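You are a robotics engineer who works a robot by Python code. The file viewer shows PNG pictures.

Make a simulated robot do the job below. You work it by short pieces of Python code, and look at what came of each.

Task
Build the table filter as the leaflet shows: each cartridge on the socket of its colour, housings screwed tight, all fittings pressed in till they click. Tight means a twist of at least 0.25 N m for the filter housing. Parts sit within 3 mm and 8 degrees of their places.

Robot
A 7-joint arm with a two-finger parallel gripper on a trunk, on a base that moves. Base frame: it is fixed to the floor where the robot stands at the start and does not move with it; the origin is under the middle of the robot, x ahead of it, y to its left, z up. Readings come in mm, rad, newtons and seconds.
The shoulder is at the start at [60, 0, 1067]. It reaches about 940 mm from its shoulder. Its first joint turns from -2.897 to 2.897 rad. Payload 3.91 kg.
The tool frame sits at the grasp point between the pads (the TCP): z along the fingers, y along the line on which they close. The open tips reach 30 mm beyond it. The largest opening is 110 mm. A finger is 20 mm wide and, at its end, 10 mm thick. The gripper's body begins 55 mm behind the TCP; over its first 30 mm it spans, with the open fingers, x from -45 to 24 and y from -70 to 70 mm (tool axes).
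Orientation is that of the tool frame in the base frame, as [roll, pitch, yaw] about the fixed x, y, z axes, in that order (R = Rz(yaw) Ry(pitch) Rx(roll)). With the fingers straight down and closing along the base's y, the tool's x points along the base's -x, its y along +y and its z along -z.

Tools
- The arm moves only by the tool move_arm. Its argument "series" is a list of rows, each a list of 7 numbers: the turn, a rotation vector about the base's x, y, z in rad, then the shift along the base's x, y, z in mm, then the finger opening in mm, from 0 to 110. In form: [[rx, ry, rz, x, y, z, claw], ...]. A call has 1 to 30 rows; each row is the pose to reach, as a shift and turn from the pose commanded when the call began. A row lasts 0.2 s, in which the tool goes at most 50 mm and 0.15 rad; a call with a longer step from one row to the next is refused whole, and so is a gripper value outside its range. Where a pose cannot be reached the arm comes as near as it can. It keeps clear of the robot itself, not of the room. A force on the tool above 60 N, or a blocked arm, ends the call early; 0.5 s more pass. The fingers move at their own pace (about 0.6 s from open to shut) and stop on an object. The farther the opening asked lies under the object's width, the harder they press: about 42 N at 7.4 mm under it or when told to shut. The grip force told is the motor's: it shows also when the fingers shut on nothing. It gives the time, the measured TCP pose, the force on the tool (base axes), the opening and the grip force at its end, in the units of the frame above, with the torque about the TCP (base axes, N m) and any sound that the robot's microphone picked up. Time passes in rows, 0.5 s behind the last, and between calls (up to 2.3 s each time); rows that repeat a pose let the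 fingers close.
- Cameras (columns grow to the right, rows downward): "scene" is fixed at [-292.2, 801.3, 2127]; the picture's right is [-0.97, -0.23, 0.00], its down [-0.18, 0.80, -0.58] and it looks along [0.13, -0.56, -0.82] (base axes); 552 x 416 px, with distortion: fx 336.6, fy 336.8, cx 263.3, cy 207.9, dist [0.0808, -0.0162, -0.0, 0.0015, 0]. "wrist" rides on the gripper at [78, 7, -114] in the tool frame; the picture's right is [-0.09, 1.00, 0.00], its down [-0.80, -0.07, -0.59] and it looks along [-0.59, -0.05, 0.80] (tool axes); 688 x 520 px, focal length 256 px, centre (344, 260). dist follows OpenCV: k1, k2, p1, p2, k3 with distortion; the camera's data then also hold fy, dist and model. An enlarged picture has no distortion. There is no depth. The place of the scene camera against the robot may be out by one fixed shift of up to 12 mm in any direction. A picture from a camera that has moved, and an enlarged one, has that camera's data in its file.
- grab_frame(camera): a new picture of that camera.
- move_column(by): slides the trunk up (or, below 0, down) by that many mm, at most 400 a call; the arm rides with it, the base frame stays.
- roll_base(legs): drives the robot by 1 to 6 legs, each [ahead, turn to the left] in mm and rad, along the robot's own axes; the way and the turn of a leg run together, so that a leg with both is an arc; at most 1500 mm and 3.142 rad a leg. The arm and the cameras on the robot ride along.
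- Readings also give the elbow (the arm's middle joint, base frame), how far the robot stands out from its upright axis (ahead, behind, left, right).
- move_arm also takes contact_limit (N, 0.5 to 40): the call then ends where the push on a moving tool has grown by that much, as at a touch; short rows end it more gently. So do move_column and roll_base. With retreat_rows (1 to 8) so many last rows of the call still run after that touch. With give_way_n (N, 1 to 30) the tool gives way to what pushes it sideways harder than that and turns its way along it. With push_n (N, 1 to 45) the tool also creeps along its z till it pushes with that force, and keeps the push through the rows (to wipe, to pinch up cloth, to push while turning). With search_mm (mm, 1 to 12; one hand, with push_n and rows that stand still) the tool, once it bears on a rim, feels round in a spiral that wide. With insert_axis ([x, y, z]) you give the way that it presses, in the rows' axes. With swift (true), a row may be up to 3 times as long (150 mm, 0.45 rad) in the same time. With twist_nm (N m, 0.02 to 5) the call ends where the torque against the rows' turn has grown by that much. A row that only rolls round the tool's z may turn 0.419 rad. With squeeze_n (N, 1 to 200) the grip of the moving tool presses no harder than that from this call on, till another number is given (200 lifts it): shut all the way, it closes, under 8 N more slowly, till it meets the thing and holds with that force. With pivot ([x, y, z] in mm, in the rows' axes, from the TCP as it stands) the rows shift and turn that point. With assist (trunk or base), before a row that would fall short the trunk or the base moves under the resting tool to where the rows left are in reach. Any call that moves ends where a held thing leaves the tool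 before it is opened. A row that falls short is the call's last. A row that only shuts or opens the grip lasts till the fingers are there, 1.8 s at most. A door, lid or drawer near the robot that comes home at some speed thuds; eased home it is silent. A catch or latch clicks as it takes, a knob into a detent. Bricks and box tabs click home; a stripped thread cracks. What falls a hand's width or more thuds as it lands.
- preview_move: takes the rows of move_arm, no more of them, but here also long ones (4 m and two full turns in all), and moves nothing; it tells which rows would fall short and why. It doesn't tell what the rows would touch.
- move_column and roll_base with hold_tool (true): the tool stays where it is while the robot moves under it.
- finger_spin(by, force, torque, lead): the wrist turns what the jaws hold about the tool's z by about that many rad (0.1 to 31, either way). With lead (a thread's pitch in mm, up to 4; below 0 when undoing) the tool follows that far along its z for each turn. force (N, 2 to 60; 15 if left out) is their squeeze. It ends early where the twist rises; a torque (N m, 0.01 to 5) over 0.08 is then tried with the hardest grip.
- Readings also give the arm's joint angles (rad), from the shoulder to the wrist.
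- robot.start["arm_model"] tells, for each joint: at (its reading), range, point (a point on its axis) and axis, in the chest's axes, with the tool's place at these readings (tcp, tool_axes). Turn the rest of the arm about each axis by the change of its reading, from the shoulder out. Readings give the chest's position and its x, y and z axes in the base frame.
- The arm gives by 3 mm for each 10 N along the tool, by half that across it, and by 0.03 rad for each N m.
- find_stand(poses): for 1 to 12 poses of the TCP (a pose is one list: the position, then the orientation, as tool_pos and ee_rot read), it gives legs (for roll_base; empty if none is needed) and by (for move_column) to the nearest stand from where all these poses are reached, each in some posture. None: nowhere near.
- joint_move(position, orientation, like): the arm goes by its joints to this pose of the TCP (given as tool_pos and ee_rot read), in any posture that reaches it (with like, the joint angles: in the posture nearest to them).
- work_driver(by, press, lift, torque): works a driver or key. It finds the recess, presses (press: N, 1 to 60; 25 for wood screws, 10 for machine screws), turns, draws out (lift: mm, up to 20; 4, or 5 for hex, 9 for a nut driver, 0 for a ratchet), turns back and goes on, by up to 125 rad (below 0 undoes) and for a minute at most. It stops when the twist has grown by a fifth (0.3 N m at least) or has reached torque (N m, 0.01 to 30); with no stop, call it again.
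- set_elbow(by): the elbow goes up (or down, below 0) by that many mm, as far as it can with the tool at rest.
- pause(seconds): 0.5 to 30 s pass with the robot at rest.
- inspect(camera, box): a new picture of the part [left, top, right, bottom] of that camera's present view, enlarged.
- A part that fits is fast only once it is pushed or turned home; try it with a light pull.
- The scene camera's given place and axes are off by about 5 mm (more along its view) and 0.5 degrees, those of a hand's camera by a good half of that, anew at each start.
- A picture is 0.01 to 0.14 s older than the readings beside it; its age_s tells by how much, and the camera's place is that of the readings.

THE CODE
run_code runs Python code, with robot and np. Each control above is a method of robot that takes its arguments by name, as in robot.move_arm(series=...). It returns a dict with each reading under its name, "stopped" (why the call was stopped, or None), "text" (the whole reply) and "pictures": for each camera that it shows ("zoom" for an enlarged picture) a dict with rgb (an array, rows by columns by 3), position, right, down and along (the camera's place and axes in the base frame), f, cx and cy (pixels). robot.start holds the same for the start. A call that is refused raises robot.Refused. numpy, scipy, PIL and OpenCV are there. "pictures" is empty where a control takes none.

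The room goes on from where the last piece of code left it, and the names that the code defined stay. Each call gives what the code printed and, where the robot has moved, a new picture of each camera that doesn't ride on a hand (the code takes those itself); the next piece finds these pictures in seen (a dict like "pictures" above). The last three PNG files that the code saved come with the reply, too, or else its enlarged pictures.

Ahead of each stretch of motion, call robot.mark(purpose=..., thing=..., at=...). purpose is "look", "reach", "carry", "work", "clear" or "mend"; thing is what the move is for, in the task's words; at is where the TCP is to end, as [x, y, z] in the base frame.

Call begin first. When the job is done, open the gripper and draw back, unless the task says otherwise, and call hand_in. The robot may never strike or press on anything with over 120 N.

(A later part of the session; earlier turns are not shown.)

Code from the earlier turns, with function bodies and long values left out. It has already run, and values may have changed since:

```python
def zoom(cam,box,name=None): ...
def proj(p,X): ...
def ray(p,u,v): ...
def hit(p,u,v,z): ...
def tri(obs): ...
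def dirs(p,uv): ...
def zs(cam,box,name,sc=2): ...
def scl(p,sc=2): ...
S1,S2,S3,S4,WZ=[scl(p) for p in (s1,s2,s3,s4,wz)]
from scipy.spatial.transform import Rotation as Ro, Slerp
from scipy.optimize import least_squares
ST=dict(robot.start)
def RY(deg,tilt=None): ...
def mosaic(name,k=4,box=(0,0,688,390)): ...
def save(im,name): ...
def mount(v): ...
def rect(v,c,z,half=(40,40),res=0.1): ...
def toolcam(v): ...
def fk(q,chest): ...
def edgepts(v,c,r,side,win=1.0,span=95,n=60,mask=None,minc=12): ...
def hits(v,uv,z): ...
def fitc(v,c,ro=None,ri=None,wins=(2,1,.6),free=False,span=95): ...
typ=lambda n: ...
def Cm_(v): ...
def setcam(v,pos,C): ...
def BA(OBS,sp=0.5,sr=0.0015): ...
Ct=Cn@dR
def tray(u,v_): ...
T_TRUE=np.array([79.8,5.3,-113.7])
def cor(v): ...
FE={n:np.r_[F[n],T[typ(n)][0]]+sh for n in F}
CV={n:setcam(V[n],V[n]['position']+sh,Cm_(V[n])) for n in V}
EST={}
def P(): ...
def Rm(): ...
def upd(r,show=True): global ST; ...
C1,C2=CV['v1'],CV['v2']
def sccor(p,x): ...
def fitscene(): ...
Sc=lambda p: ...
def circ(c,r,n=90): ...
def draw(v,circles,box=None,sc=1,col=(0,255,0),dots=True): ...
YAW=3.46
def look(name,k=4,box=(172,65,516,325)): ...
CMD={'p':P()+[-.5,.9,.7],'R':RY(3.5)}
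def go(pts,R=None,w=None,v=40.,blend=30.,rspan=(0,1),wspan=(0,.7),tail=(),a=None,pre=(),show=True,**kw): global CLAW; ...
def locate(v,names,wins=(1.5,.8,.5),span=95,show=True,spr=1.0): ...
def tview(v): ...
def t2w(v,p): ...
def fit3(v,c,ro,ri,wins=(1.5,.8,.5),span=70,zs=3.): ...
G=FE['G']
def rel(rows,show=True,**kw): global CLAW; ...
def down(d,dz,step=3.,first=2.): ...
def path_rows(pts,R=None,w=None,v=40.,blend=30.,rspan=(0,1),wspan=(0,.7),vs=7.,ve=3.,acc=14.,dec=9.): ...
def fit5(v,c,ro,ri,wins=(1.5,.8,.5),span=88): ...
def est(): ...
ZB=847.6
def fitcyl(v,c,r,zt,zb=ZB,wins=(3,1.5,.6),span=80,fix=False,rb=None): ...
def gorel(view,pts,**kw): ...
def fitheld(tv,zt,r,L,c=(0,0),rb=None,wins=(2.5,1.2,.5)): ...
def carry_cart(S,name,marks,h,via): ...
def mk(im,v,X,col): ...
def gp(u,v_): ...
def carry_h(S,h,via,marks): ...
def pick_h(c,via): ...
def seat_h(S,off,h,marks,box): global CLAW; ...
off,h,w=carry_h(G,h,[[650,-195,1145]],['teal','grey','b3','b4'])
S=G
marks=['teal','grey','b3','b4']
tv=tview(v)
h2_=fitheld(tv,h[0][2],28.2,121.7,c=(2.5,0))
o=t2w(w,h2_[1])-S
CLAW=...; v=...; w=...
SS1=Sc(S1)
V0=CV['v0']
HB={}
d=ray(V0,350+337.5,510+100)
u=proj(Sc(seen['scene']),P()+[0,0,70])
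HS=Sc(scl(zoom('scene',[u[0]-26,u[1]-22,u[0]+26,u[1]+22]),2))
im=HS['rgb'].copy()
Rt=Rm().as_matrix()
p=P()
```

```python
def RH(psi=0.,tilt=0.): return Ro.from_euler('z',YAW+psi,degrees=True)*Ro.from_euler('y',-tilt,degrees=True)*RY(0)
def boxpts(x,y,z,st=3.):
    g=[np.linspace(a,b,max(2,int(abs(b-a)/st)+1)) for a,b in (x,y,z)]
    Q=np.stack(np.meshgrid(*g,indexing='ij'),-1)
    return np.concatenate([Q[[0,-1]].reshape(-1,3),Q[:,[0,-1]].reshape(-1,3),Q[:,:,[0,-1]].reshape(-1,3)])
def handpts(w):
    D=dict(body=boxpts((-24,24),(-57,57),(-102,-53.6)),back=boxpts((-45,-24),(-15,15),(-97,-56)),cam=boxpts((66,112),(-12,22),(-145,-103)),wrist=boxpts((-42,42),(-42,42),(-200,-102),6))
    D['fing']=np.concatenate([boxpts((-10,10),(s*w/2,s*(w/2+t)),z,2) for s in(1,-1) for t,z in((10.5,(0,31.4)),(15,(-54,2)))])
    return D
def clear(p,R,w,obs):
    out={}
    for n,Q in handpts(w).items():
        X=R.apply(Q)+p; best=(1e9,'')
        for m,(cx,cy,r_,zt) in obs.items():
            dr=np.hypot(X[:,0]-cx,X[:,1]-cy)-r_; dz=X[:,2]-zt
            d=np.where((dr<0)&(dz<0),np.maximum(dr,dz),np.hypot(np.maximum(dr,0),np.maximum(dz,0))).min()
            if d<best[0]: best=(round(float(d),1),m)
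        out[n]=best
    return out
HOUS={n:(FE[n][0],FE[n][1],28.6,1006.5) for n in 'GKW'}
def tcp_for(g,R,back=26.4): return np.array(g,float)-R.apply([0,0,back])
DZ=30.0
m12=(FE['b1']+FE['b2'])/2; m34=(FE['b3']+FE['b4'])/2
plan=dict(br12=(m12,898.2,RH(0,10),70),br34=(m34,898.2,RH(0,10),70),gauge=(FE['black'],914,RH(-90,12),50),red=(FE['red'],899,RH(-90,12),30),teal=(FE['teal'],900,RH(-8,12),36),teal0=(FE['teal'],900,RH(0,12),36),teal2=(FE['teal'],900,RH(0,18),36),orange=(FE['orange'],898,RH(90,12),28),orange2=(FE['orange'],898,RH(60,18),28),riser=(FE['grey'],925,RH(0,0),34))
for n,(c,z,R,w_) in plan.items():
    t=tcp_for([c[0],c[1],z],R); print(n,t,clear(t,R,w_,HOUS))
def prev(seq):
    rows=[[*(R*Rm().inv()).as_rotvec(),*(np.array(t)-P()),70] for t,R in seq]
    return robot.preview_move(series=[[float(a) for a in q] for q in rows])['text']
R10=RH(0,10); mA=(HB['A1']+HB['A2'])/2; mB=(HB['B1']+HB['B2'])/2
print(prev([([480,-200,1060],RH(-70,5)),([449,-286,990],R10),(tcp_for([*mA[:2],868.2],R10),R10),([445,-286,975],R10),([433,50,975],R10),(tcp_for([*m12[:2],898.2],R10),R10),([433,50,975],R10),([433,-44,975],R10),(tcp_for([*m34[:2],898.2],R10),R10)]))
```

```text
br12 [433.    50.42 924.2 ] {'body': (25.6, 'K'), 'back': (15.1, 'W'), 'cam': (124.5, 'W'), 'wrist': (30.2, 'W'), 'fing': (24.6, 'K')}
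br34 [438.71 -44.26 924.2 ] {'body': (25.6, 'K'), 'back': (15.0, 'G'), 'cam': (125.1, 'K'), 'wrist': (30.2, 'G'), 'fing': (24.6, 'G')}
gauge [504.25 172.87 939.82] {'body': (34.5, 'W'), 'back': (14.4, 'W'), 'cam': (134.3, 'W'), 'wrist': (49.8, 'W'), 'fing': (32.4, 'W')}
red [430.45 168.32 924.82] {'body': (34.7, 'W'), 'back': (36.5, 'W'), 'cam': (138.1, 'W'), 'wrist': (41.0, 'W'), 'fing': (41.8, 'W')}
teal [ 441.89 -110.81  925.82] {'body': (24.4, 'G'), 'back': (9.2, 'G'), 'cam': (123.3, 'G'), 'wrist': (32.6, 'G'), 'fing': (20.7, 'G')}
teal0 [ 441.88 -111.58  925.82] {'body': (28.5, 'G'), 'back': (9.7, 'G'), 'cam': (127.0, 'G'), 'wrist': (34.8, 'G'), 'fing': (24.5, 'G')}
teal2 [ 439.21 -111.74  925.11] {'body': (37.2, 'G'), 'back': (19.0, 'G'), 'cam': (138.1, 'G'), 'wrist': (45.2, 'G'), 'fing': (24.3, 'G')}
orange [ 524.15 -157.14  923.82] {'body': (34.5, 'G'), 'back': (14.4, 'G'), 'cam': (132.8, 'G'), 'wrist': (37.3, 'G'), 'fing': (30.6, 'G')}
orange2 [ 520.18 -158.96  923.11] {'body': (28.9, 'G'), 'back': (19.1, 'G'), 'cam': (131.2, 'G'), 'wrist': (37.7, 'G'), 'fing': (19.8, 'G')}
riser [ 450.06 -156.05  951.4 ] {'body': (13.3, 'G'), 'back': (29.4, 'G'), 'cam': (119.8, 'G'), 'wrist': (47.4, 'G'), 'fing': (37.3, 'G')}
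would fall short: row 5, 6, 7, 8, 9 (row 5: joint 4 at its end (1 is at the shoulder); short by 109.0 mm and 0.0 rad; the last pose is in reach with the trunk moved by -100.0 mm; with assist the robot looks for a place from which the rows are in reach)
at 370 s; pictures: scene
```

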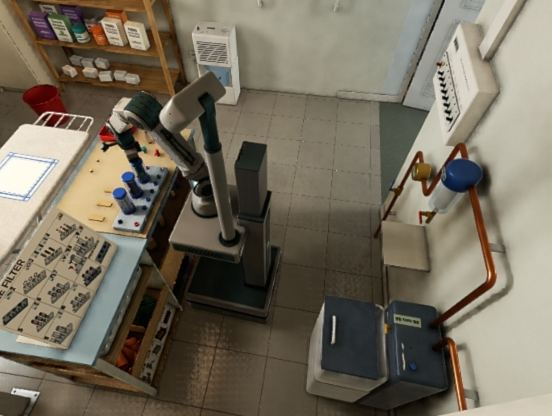

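```python
def swing(pts,R,w=None,v=40.,blend=30.,wrow=4,hold=0):
    """long move whose turn runs evenly over the rows"""
    global CLAW
    keep=dict(EST); EST['p']=.7*CMD['p']+.3*keep['p']; EST['R']=Ro.from_rotvec(.5*(CMD['R']*keep['R'].inv()).as_rotvec())*keep['R']
    b,bR=EST['p'].copy(),EST['R']; rv=(R*bR.inv()).as_rotvec(); ang=np.linalg.norm(rv)
    try:
        for vv in np.arange(v,4,-1.):
            rows,_=path_rows(pts,None,None,vv,blend); n=len(rows)
            k=np.arange(n); sp=np.clip(np.minimum((k+1-hold)/2.,(n-1-k)/3.),0,1); fr=np.cumsum(sp)/sp.sum()
            if np.diff(np.r_[0,fr]).max()*ang<=.145: break
    finally: EST.update(keep)
    for i,q in enumerate(rows):
        q[:3]=[float(a) for a in rv*fr[i]]
        if w is not None and i>=wrow: q[6]=float(w)
    r=robot.move_arm(series=rows); CLAW=rows[-1][6]; upd(r)
    if r['stopped']: CMD['p']=P(); CMD['R']=Rm()
    else: CMD['p']=b+rows[-1][3:6]; CMD['R']=R
    return r
tA=tcp_for([*mA[:2],868.2],R10); print(tA)
robot.mark(purpose='clear',thing='filter housing',at=[G[0],G[1],1070])
p=P()
print(prev([([p[0],p[1],1075],RH(-100,3)),([tA[0],tA[1],1085],R10)]))
robot.mark(purpose='reach',thing='blue bridge fitting',at=list(tA))
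r=swing([[p[0],p[1],1078],[tA[0],tA[1],1085]],R10,w=72,blend=25)
r=upd(robot.move_column(by=-160)); CMD['p']=CMD['p']+[0,0,-160]; print(r['joint angles'],r['elbow'],r['chest position'])
v=look('bA_h',box=(0,0,688,325)); save(draw(v,[((c[0],c[1],z),r_) for n,c in HB.items() if n[0] in 'AB' for z,r_ in ((ZB,9.4),(859.6,9.4),(871.6,8))],box=(200,300,2100,1300)),'a.png')
```

```text
[ 448.57 -286.03  894.2 ]
every row is in reach
t 374.4 P [ 449.14 -286.23 1083.97] rot° [ 0.49 -9.82  3.26] F [0.9, -1.0, -0.4] M [-0.01, 0.01, 0.03] w 72.0 g 0.1 stop None []
t 376.9 P [ 449.25 -286.63  925.03] rot° [ 0.37 -9.88  3.25] F [0.1, -0.1, 0.3] M [-0.02, 0.01, -0.01] w 72.0 g 0.1 stop None []
[-0.12, 0.183, -1.052, 2.032, 0.375, 0.953, -1.18] [236.4, -20.9, 1278.5] [89.8, 0.5, 906.8]
at 377 s; pictures: scene, a.png
```

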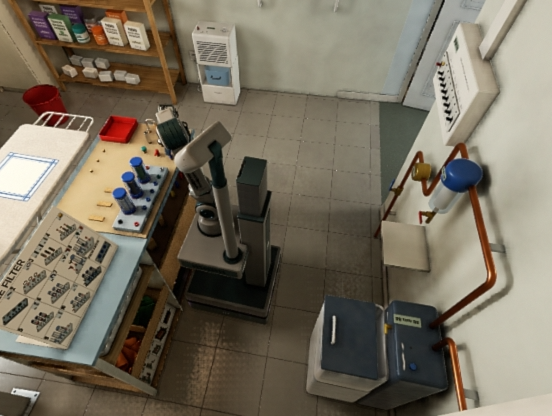

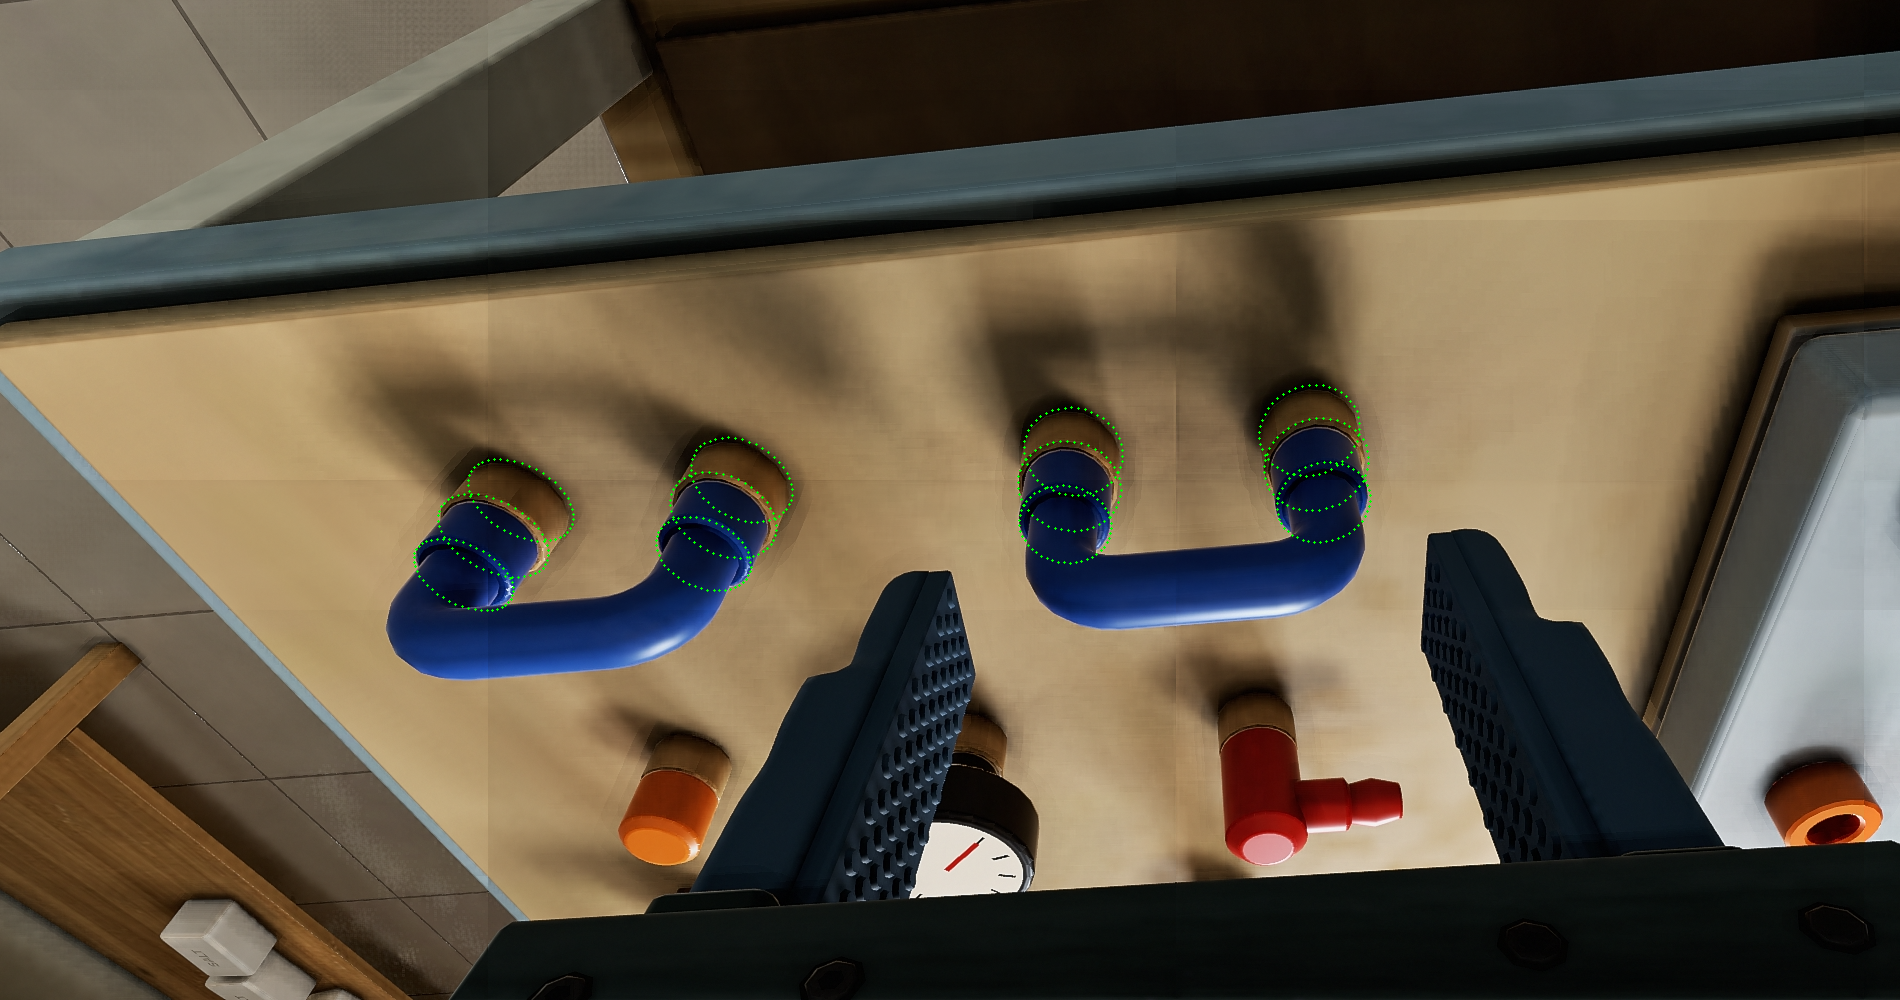

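```python
def locate2(v,feats,wins=(1.5,.8,.5),show=True,spr=1.0,minc=8):
    x=np.zeros(6); v0_=v
    mk_=lambda x:setcam(v0_,v0_['position']+x[:3],Ro.from_rotvec(x[3:]*1e-3).as_matrix()@Cm_(v0_))
    for win in wins:
        w=mk_(x); E=[]
        for c,r_,sd_,span in feats:
            e=edgepts(w,c,r_,sd_,win,span,minc=minc)
            if len(e): E.append((e,np.array(c,float),r_))
        def f(x):
            w=mk_(x); d=np.concatenate([np.linalg.norm(hits(w,e,c[2])[:,:2]-c[:2],axis=1)-r_ for e,c,r_ in E])/.12
            return np.r_[np.sign(d)*np.sqrt(np.log1p(d*d))/2.5,x[:3]/spr,x[3:]/1.2]
        s_=least_squares(f,x); x=s_.x
    w=mk_(x); w['Rt']=Cm_(w)@Ct.T; w['tcp']=w['position']-w['Rt']@T_TRUE
    if show: print('locate',x,'med',np.median(abs(s_.fun[:-6])).round(2),'n',len(s_.fun),'tcp',w['tcp'])
    return w
hold_f=lambda *ns:[(HB[n],9.4,'near',75) for n in ns]
w=locate2(v,hold_f('A1','A2','B1','B2','red','orange')); CV['bA_h']=w
def tcp_for(g,R,back=26.4): return np.array(g,float)-R.apply([-.7,0,back])
def approach(w,t,grip,wopen=None,prof=((.5,.14),(1,.42),(1,.72),(1,.92),(1,1),(1,1))):
    d=t-w['tcp']; print('shift',d)
    rows=[[*(d[:2]*f),d[2]*g]+([wopen] if wopen else []) for f,g in prof]
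    return rel(rows+[[*d,0]],squeeze_n=grip)
tA=tcp_for([*mA[:2],868.2],R10)
r=approach(w,tA,40)
v=look('bA_g',box=(86,65,516,325)); w=locate2(v,hold_f('A1','A2','B1','B2'))
save(draw(w,[((c[0],c[1],z),r_) for n,c in HB.items() if n[0] in 'A' for z,r_ in ((ZB,9.4),(859.6,8),(871.6,8))],box=(750,400,1350,850),sc=2.5),'a.png')
```

```text
locate [-0.52  0.37 -0.69 -0.25 -0.22  0.28] med 0.3 n 321 tcp [ 449.33 -286.62  923.9 ]
shift [ -1.45   0.54 -29.82]
t 379.2 P [ 448.39 -286.33  895.02] rot° [ 0.44 -9.85  3.3 ] F [-0.6, 0.1, 0.1] M [0.03, 0.01, -0.02] w 58.9 g 42.4 stop None ['mean force: [-0.14, -0.01, -0.01]']
locate [-1.2   0.18 -0.45 -0.11  0.32 -0.28] med 0.3 n 212 tcp [ 448.07 -286.55  894.45]
at 379 s; pictures: scene, a.png
```

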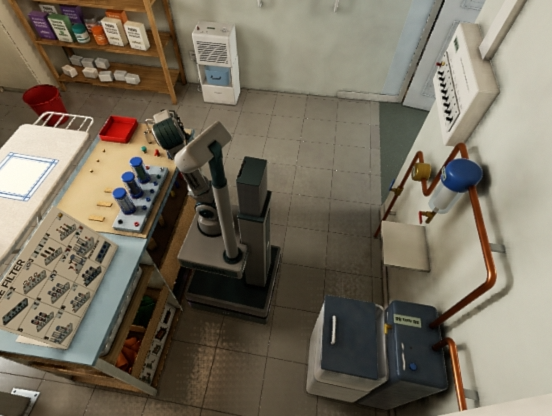

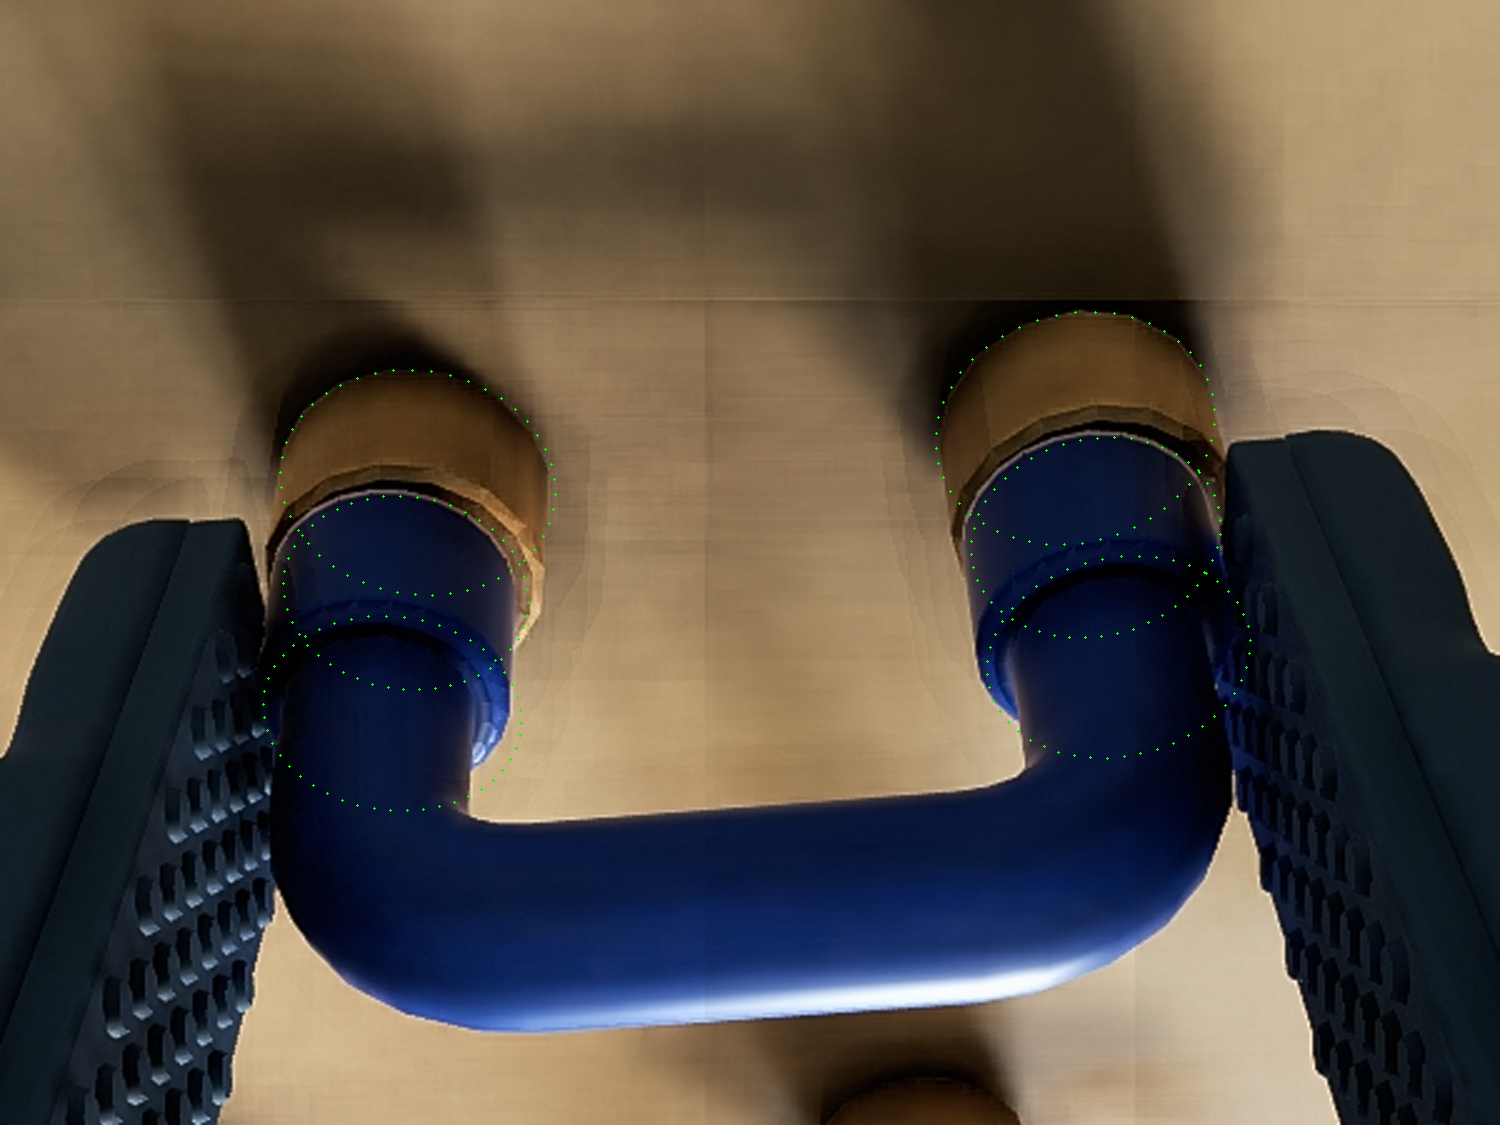

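```python
def w2t(w,X): return w['Rt'].T@(np.array(X,float)-w['tcp'])
def t2W(w,q): return w['tcp']+w['Rt']@q
HELD=[w2t(w,[*(HB[n][:2]+[0,-.5]),859.6]) for n in ('A1','A2')]
tgt=np.r_[m12[:2],889.4]-R10.apply(np.mean(HELD,0)); print(tgt)
robot.mark(purpose='carry',thing='blue bridge fitting',at=list(tgt))
p=P()
print(prev([([p[0],p[1],975],R10),([436,-100,975],R10),([tgt[0],tgt[1],975],R10),(tgt,R10)]))
r=go([[p[0],p[1],975],[tgt[0],tgt[1],978],tgt+[0,0,16.5]],R=R10,v=40,blend=35); print(r['joint angles'],CMD['p'])
v=look('bA_p',k=6,box=(172,87,516,260)); 
port_f=lambda *ns:[(FE[n],r_,s_,95) for n in ns for r_,s_ in ((9.4,'far'),(5.08,'near'))]
w=locate2(v,port_f('b3')+[(FE[n],r_,'near',70) for n in('b1','b2') for r_ in (5.08,)]+[(FE[n]*[1,1,0]+[0,0,877],9.4,'near',70) for n in('b1','b2','b3')])
S_=[t2W(w,q) for q in HELD]; print(S_[0]-FE['b1'],S_[1]-FE['b2'])
save(draw(w,[(s_,8) for s_ in S_]+[(s_-[0,0,10],4.6) for s_ in S_]+[(FE[n],r_) for n in ('b1','b2','b3') for r_ in (9.4,5.08)],box=(150,300,1500,1000),sc=1.4),'a.png')
```

```text
[432.4   50.46 924.23]
every row is in reach
t 382.7 P [432.89  51.08 939.45] rot° [ 0.37 -9.9   3.3 ] F [0.4, -0.1, 0.1] M [0.0, 0.02, 0.02] w 58.9 g 41.5 stop None []
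[-0.405, -0.29, -0.175, 2.374, -0.101, 0.885, 0.236] [432.21  50.59 940.76]
locate [-0.58  1.23 -0.08  0.54  0.03  0.05] med 0.18 n 336 tcp [433.12  51.52 939.15]
[ 0.63  1.08 15.25] [ 0.69  1.08 15.28]
at 383 s; pictures: scene, a.png
```

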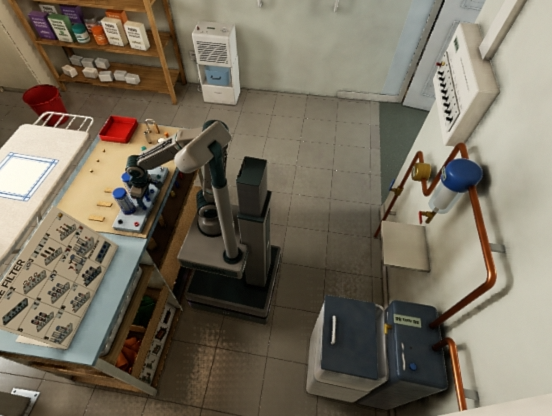

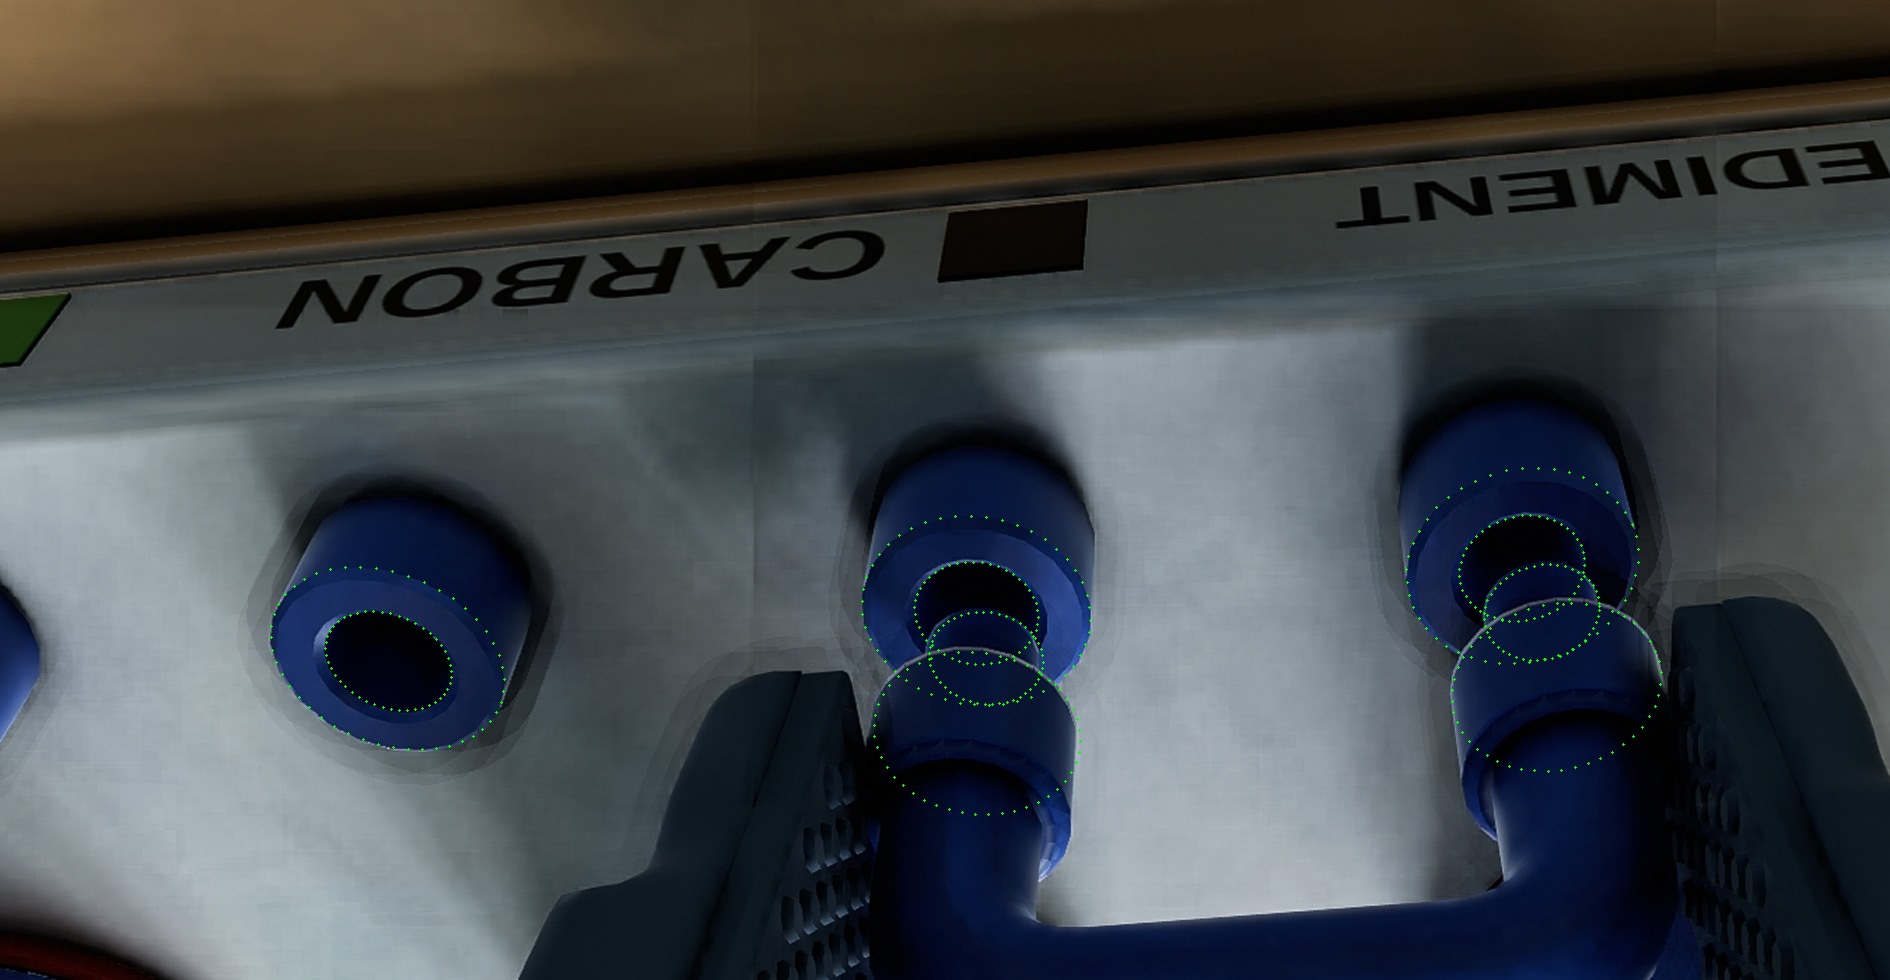

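```python
r=rel([[-.55,-.95,-1]]+down((-.55,-.95),19,2.5,first=2.5),contact_limit=8); print(r['text'])
v=look('bA_d',k=6,box=(172,87,516,260))
w=locate2(v,port_f('b3')+[(FE[n]*[1,1,0]+[0,0,877],9.4,'near',70) for n in('b1','b2','b3')])
S_=[t2W(w,q) for q in HELD]; print(S_[0]-FE['b1'],S_[1]-FE['b2'])
save(draw(w,[(s_,8) for s_ in S_],box=(600,500,1500,1030),sc=1.5),'a.png')
```

```text
t 385.2 P [432.18  49.93 924.75] rot° [  0.49 -10.21   3.3 ] F [1.5, 4.1, -1.8] M [0.02, -0.04, -0.03] w 59.0 g 41.3 stop stopped in row 9: the force on the tool changed by as much as was asked; the commanded pose now lies on the row's line, as far along as the tool got ['heard: snap', "stopped in row 9: the force on the tool changed by as much as was asked; the commanded pose now lies on the row's line, as far along as the tool got"]
time_s: 385.2
tool_pos: [432.6, 50.6, 925.1]
ee_rot: [3.138, 0.177, -3.085]
wrist_force: [1.5, 4.1, -1.8]
moment: [0.02, -0.04, -0.03]
width: 59.0
grasp_force: 41.3
joint angles: [-0.4, -0.276, -0.18, 2.409, -0.101, 0.829, 0.23]
elbow: [88.4, -32.5, 1283.1]
joints allow a turn about the tool's z of: [3.142, -4.538]
trunk travel left (down, up): [-353.0, 257.0]
robot x, y, heading: [85.0, 3.0, 0.005]
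stands out: [378.0, 250.0, 258.0, 258.0]
chest position: [90.0, 0.9, 906.8]
chest axes: [[1.0, 0.0034, -0.0004], [-0.0034, 1.0, -0.0005], [0.0003, 0.0005, 1.0]]
heard: snap
stopped in row 9: the force on the tool changed by as much as was asked; the commanded pose now lies on the row's line, as far along as the tool got
locate [ 1.48  0.64 -0.98  0.32 -0.25 -0.19] med 0.29 n 242 tcp [433.97  49.87 923.52]
[ 1.65 -0.48 -0.31] [ 1.72 -0.48 -0.37]
at 385 s; pictures: scene, a.png
```

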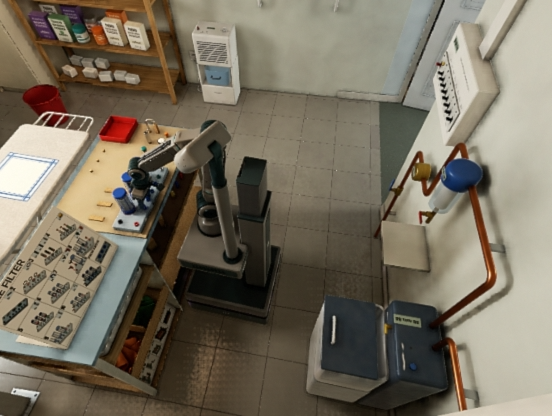

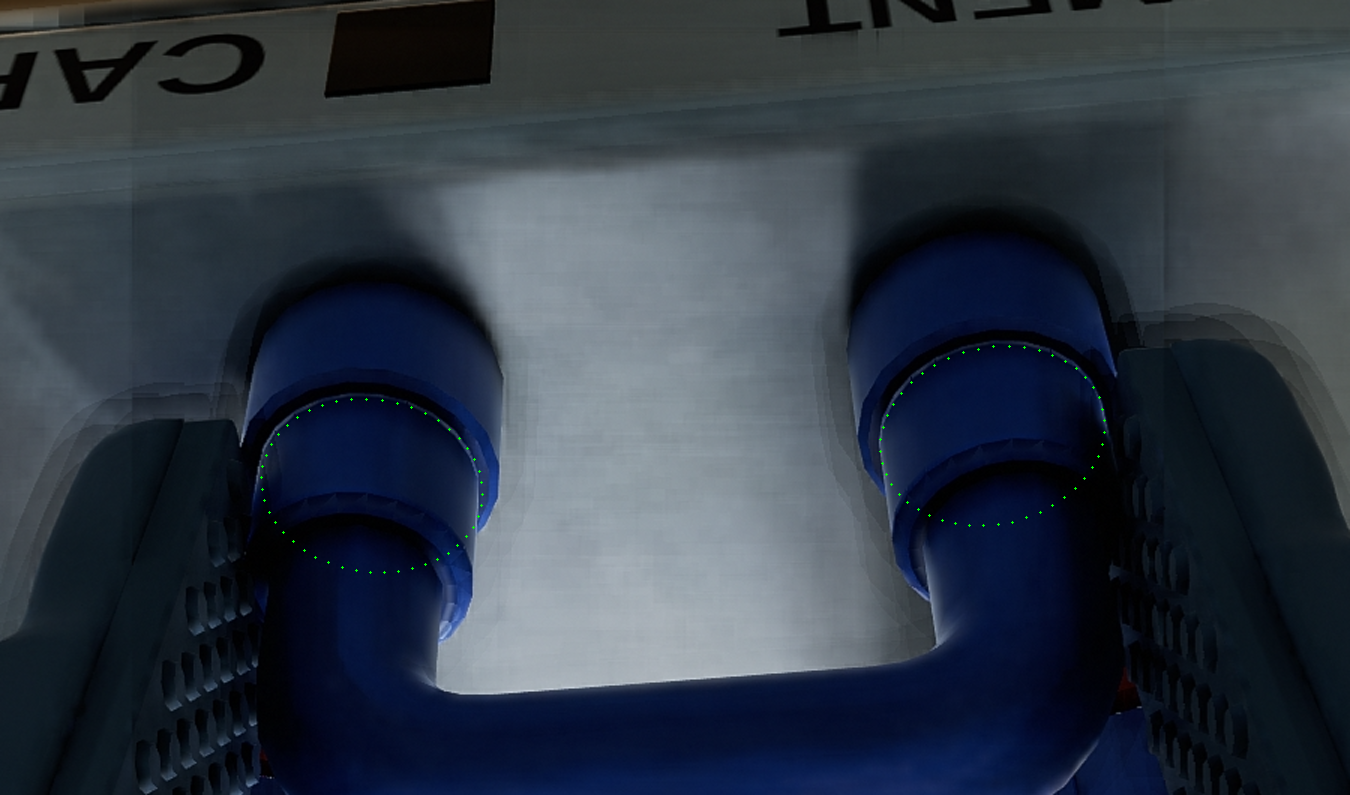

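```python
robot.mark(purpose='work',thing='blue bridge fitting',at=list(P()))
r=rel([[0,.3,1],[0,.3,2],[0,.3,2]])
```

```text
t 385.9 P [431.88  49.77 927.62] rot° [  0.68 -10.3    3.24] F [0.9, 1.9, -0.1] M [0.09, -0.04, 0.0] w 59.0 g 41.0 stop None ['heard: pop']
at 386 s; pictures: scene
```

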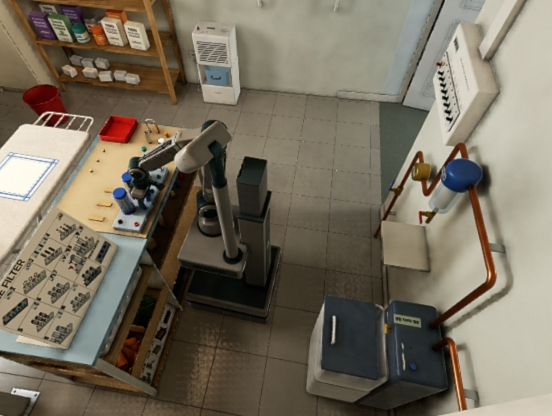

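```python
robot.mark(purpose='mend',thing='blue bridge fitting',at=list(tgt))
r=rel([[0,.3,4],[0,.4,8],[0,.4,10],[0,.4,10],[0,.4,8]]+[[0,.4,z] for z in (5,2,-1,-3,-5,-7,-9,-10)]); print(r['text'])
```

```text
t 388.8 P [432.64  49.91 925.12] rot° [  0.38 -10.54   3.3 ] F [-0.4, 1.3, 19.0] M [0.0, -0.1, 0.0] w 59.0 g 41.8 stop None ['heard: snap']
time_s: 388.8
tool_pos: [432.4, 49.9, 925.5]
ee_rot: [3.14, 0.184, -3.082]
wrist_force: [-0.4, 1.3, 19.0]
moment: [0.0, -0.1, 0.0]
width: 59.0
grasp_force: 41.8
joint angles: [-0.396, -0.274, -0.173, 2.41, -0.103, 0.822, 0.234]
elbow: [90.0, -32.0, 1282.3]
joints allow a turn about the tool's z of: [3.142, -4.538]
trunk travel left (down, up): [-353.0, 257.0]
robot x, y, heading: [84.9, 3.0, 0.005]
stands out: [377.0, 250.0, 258.0, 258.0]
chest position: [89.8, -0.1, 908.0]
chest axes: [[1.0, 0.0034, 0.0007], [-0.0034, 1.0, 0.0001], [-0.0007, -0.0001, 1.0]]
heard: snap
at 389 s; pictures: scene
```

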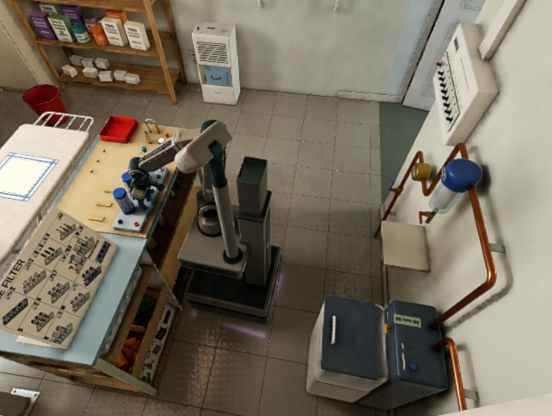

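```python
robot.mark(purpose='work',thing='blue bridge fitting',at=list(tgt))
r=rel([[0,0,3],[0,0,5.3],[0,0,6.5],[0,0,6.5],[0,0,6.5]])
```

```text
t 389.8 P [432.46  50.99 924.21] rot° [  0.37 -10.19   3.31] F [2.5, 0.4, -0.2] M [0.08, -0.12, -0.01] w 59.0 g 41.6 stop None ['mean force: [2.15, 0.95, 0.26]']
at 390 s; pictures: scene
```

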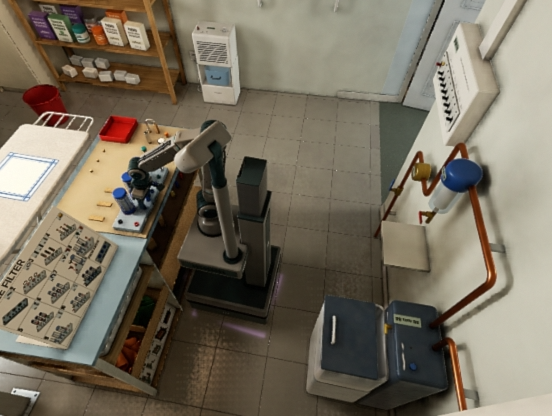

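```python
r=rel([[0,0,.4],[0,0,.8],[0,0,.8],[0,0,.8]])
```

```text
t 390.7 P [432.47  51.   924.22] rot° [  0.37 -10.18   3.31] F [2.8, -0.7, 0.0] M [0.01, -0.15, 0.0] w 59.0 g 41.3 stop None ['mean force: [2.52, 0.91, 0.44]']
at 391 s; pictures: scene
```

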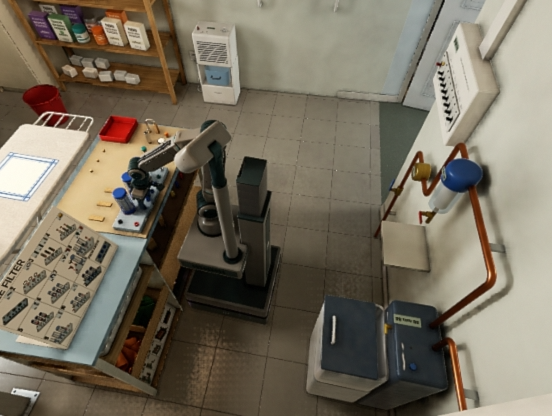

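```python
def mf(r):
    return np.array(r.get('mean force',r['wrist_force']),float)
tot=0
for i in range(3):
    r=rel([[0,0,.7],[0,0,.7],[0,0,.7]]); tot+=.7
    if mf(r)[2]<-1.3 or 'pop' in r['text']: break
print(tot)
```

```text
t 391.4 P [432.33  50.92 924.09] rot° [  0.42 -10.07   3.32] F [2.7, 2.3, -3.1] M [0.02, -0.08, 0.01] w 59.0 g 41.1 stop None ['mean force: [2.55, 2.63, -2.11]']
0.7
at 391 s; pictures: scene
```

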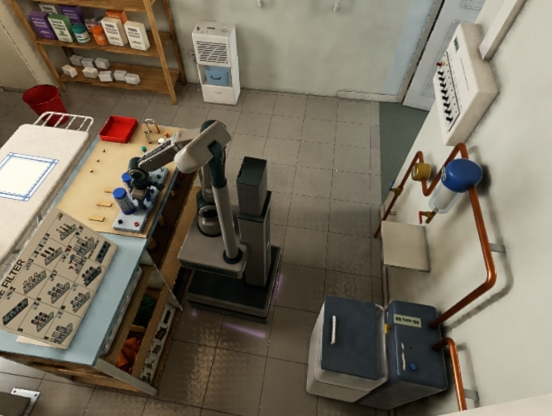

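```python
robot.mark(purpose='clear',thing='blue bridge fitting',at=[tgt[0],tgt[1],978])
r=rel([[0,0,-.7,72]])
tB=tcp_for([*mB[:2],868.2],R10)
robot.mark(purpose='reach',thing='blue bridge fitting',at=list(tB))
p=P()
r=go([[p[0]-2,p[1],985],[tB[0],tB[1],985],[tB[0],tB[1],918]],R=R10,v=42,blend=25)
v=look('bB_h',box=(0,65,688,325)); w=locate2(v,hold_f('B1','B2','A1','A2','orange')); CV['bB_h']=w
r=approach(w,tB,40)
v=look('bB_g',box=(172,65,516,325)); w=locate2(v,hold_f('B1','B2'))
cs=[fitc(w,[*HB[n][:2],859.6],ri=8,wins=(1,.6,.4),span=60)[:3] for n in ('B1','B2')]; print(cs,HB['B1'],HB['B2'])
save(draw(w,[((c[0],c[1],z),r_) for n,c in HB.items() if n[0] in 'B' for z,r_ in ((ZB,9.4),(859.6,8))],box=(406,400,1006,850),sc=2),'a.png')
p=zoom('scene',[116,168,166,232],'b.png')
```

```text
t 392.7 P [431.21  48.84 924.3 ] rot° [  0.44 -10.12   3.27] F [0.3, -0.5, -0.2] M [-0.02, -0.02, 0.0] w 71.9 g 0.0 stop None []
t 396.8 P [ 456.01 -396.2   919.36] rot° [ 0.24 -9.78  3.44] F [-0.2, -0.1, -0.1] M [0.01, 0.02, 0.01] w 71.9 g 0.1 stop None []
locate [-0.92 -0.02 -0.7   0.3   0.48 -0.65] med 0.34 n 263 tcp [ 455.89 -396.34  917.95]
shift [ -1.31   0.38 -23.87]
t 399.2 P [ 453.4  -396.93  895.46] rot° [ 0.21 -9.71  3.4 ] F [0.3, -0.3, -0.6] M [0.03, -0.01, -0.01] w 58.9 g 41.9 stop None ['mean force: [0.02, -0.15, 0.05]']
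locate [-0.42  1.04 -1.47 -0.3   0.3   0.99] med 0.31 n 122 tcp [ 453.57 -396.34  893.47]
[(array([ 457.77, -373.48,  859.6 ]), 1, np.float64(0.006064724247968556)), (array([ 460.6 , -418.43,  859.6 ]), 1, np.float64(0.09327520422530089))] [ 458.38 -373.24  847.6 ] [ 461.29 -418.04  847.6 ]
at 399 s; pictures: scene, a.png, b.png
```

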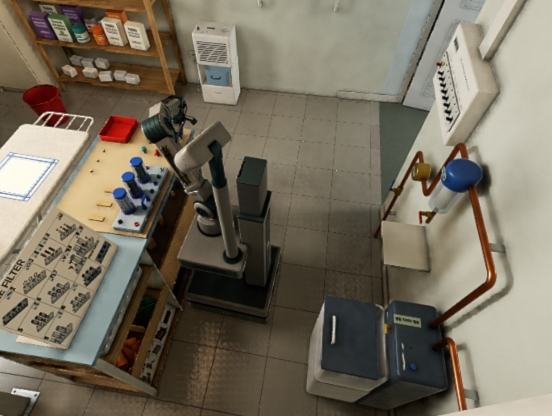

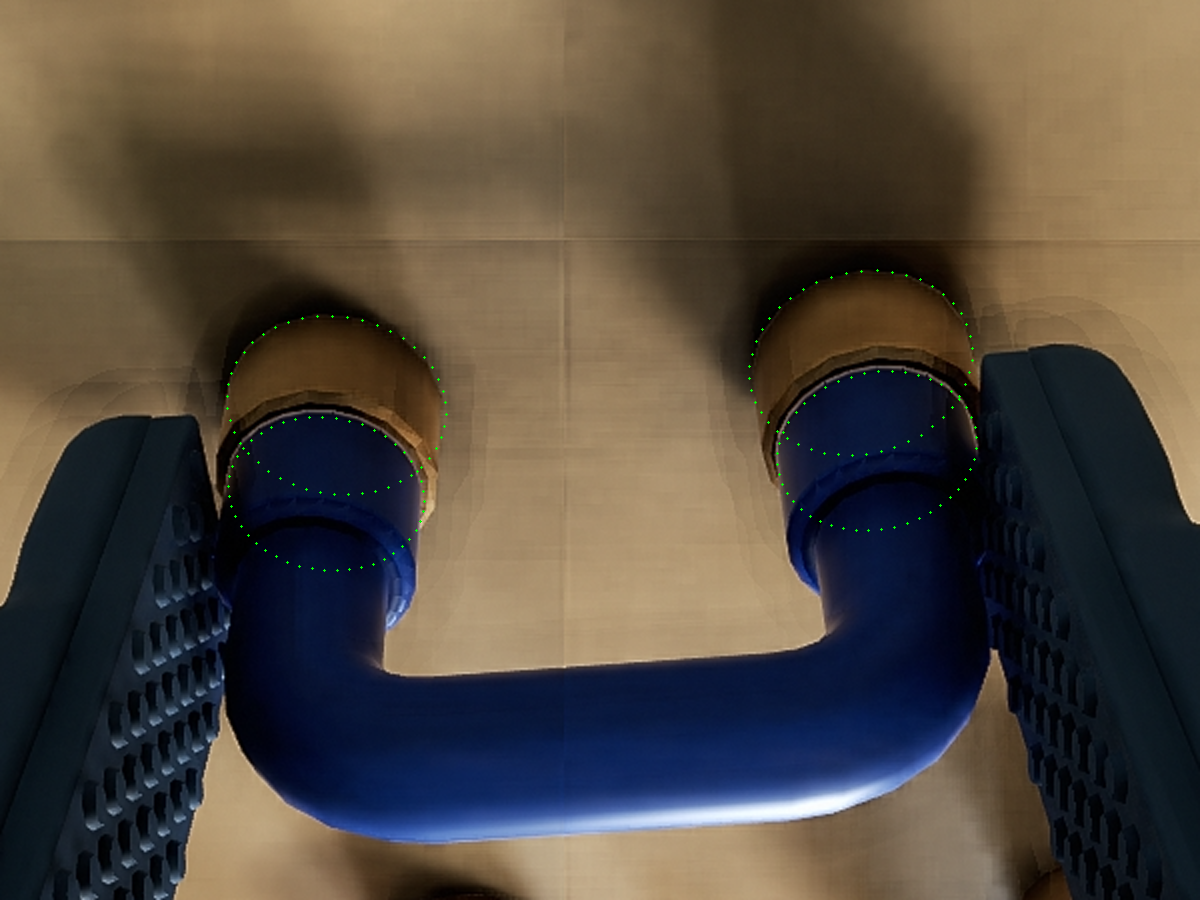

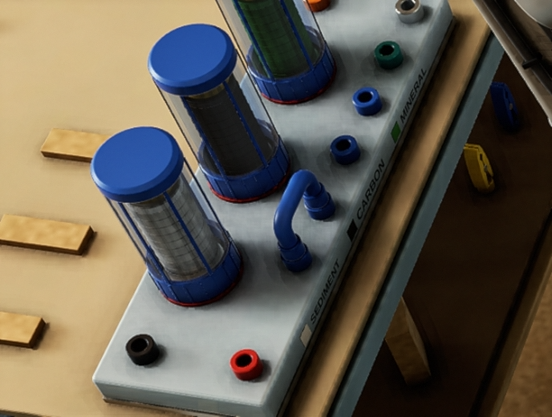

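```python
HELD=[w2t(w,c[0]+[.2,0,0]) for c in cs]
tgt=np.r_[m34[:2],889.4]-R10.apply(np.mean(HELD,0)); print(tgt)
robot.mark(purpose='carry',thing='blue bridge fitting',at=list(tgt))
p=P()
r=go([[p[0],p[1],975],[tgt[0],tgt[1],978],tgt+[0,0,16.5]],R=R10,v=40,blend=35); print(r['joint angles'],CMD['p'])
v=look('bB_p',k=6,box=(172,87,516,260)); 
w=locate2(v,port_f('teal')+[(FE[n],5.08,'near',70) for n in('b3','b4')]+[(FE[n],9.4,'far',130) for n in('b3','b4')])
S_=[t2W(w,q) for q in HELD]; print(S_[0]-FE['b3'],S_[1]-FE['b4'])
save(draw(w,[(s_,8) for s_ in S_]+[(s_-[0,0,10],4.5) for s_ in S_]+[(FE[n],r_) for n in ('b3','b4','teal') for r_ in (9.4,5.08)],box=(250,500,1500,1000),sc=1.4),'a.png')
```

```text
[437.28 -44.45 923.24]
t 402.8 P [437.18 -44.89 940.12] rot° [ 0.2  -9.78  3.39] F [-0.2, -0.7, 0.7] M [0.0, 0.06, 0.0] w 59.0 g 41.7 stop None []
[-0.374, -0.311, -0.456, 2.36, -0.145, 0.897, -0.049] [437.28 -44.2  939.53]
locate [ 0.38  1.21  1.56  0.53 -0.43 -0.33] med 0.08 n 325 tcp [437.92 -44.6  940.24]
[ 0.46 -0.2  17.32] [ 0.6  -0.3  17.36]
at 403 s; pictures: scene, a.png
```

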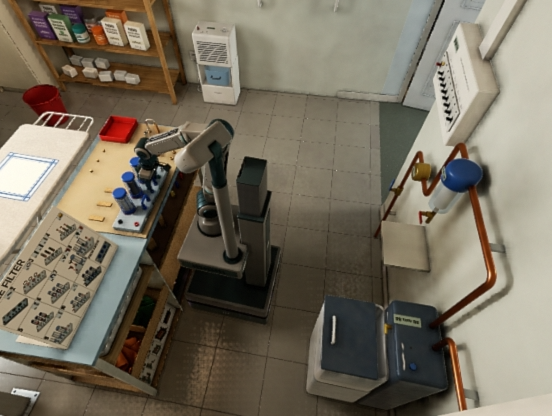

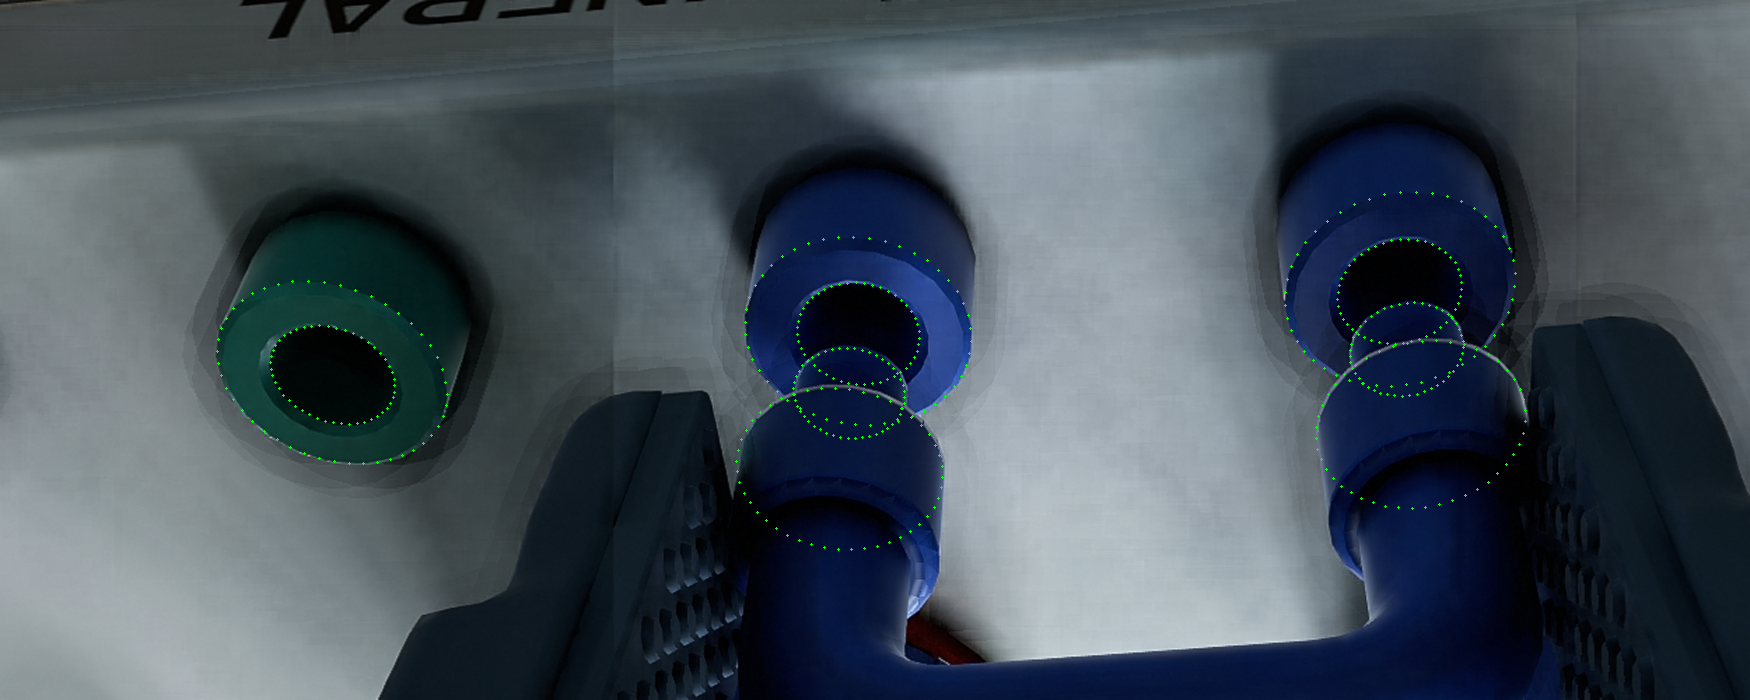

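```python
def press_in(off,name,extra=5.,gain=.8):
    r=rel(down(-gain*np.array(off[:2]),off[2]+extra,3,first=1.5),contact_limit=24)
    snapped='snap' in r['text'] or 'click' in r['text']
    print('SNAP' if snapped else 'no snap')
    if snapped and not r['stopped']:
        robot.mark(purpose='work',thing=name,at=list(P()))
        pull(r)
    return snapped
def pull(r):
    up=max(0,r['wrist_force'][2])/2.9+1.0; p0=P()
    r=rel([[0,0,up*.5],[0,0,up*.85],[0,0,up],[0,0,up],[0,0,up]])
    for i in range(3):
        if mf(r)[2]<-1.3 or 'pop' in r['text']: break
        r=rel([[0,0,.6]]*3)
    print('pull',mf(r),'moved',P()-p0)
press_in((S_[0]-FE['b3']+S_[1]-FE['b4'])/2,'blue bridge fitting')
v=look('bB_d',k=6,box=(229,130,459,260)); save(v['rgb'],'a.png')
```

```text
t 404.7 P [436.65 -45.31 924.83] rot° [ 0.2  -9.83  3.37] F [-4.1, -1.0, 16.9] M [-0.01, 0.1, 0.0] w 59.1 g 41.6 stop None ['heard: snap']
SNAP
t 405.8 P [436.49 -45.04 925.04] rot° [ 0.22 -9.85  3.37] F [-0.9, -0.3, 0.2] M [0.01, -0.04, -0.01] w 59.1 g 41.6 stop None ['mean force: [-0.6, -0.22, -0.06]']
t 406.5 P [436.56 -45.04 925.07] rot° [ 0.22 -9.82  3.37] F [-0.8, 0.0, -3.1] M [-0.01, -0.02, 0.01] w 59.1 g 42.1 stop None ['mean force: [-0.38, -0.16, -2.96]']
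pull [-0.38 -0.16 -2.96] moved [-0.09  0.27  0.23]
at 407 s; pictures: scene, a.png
```

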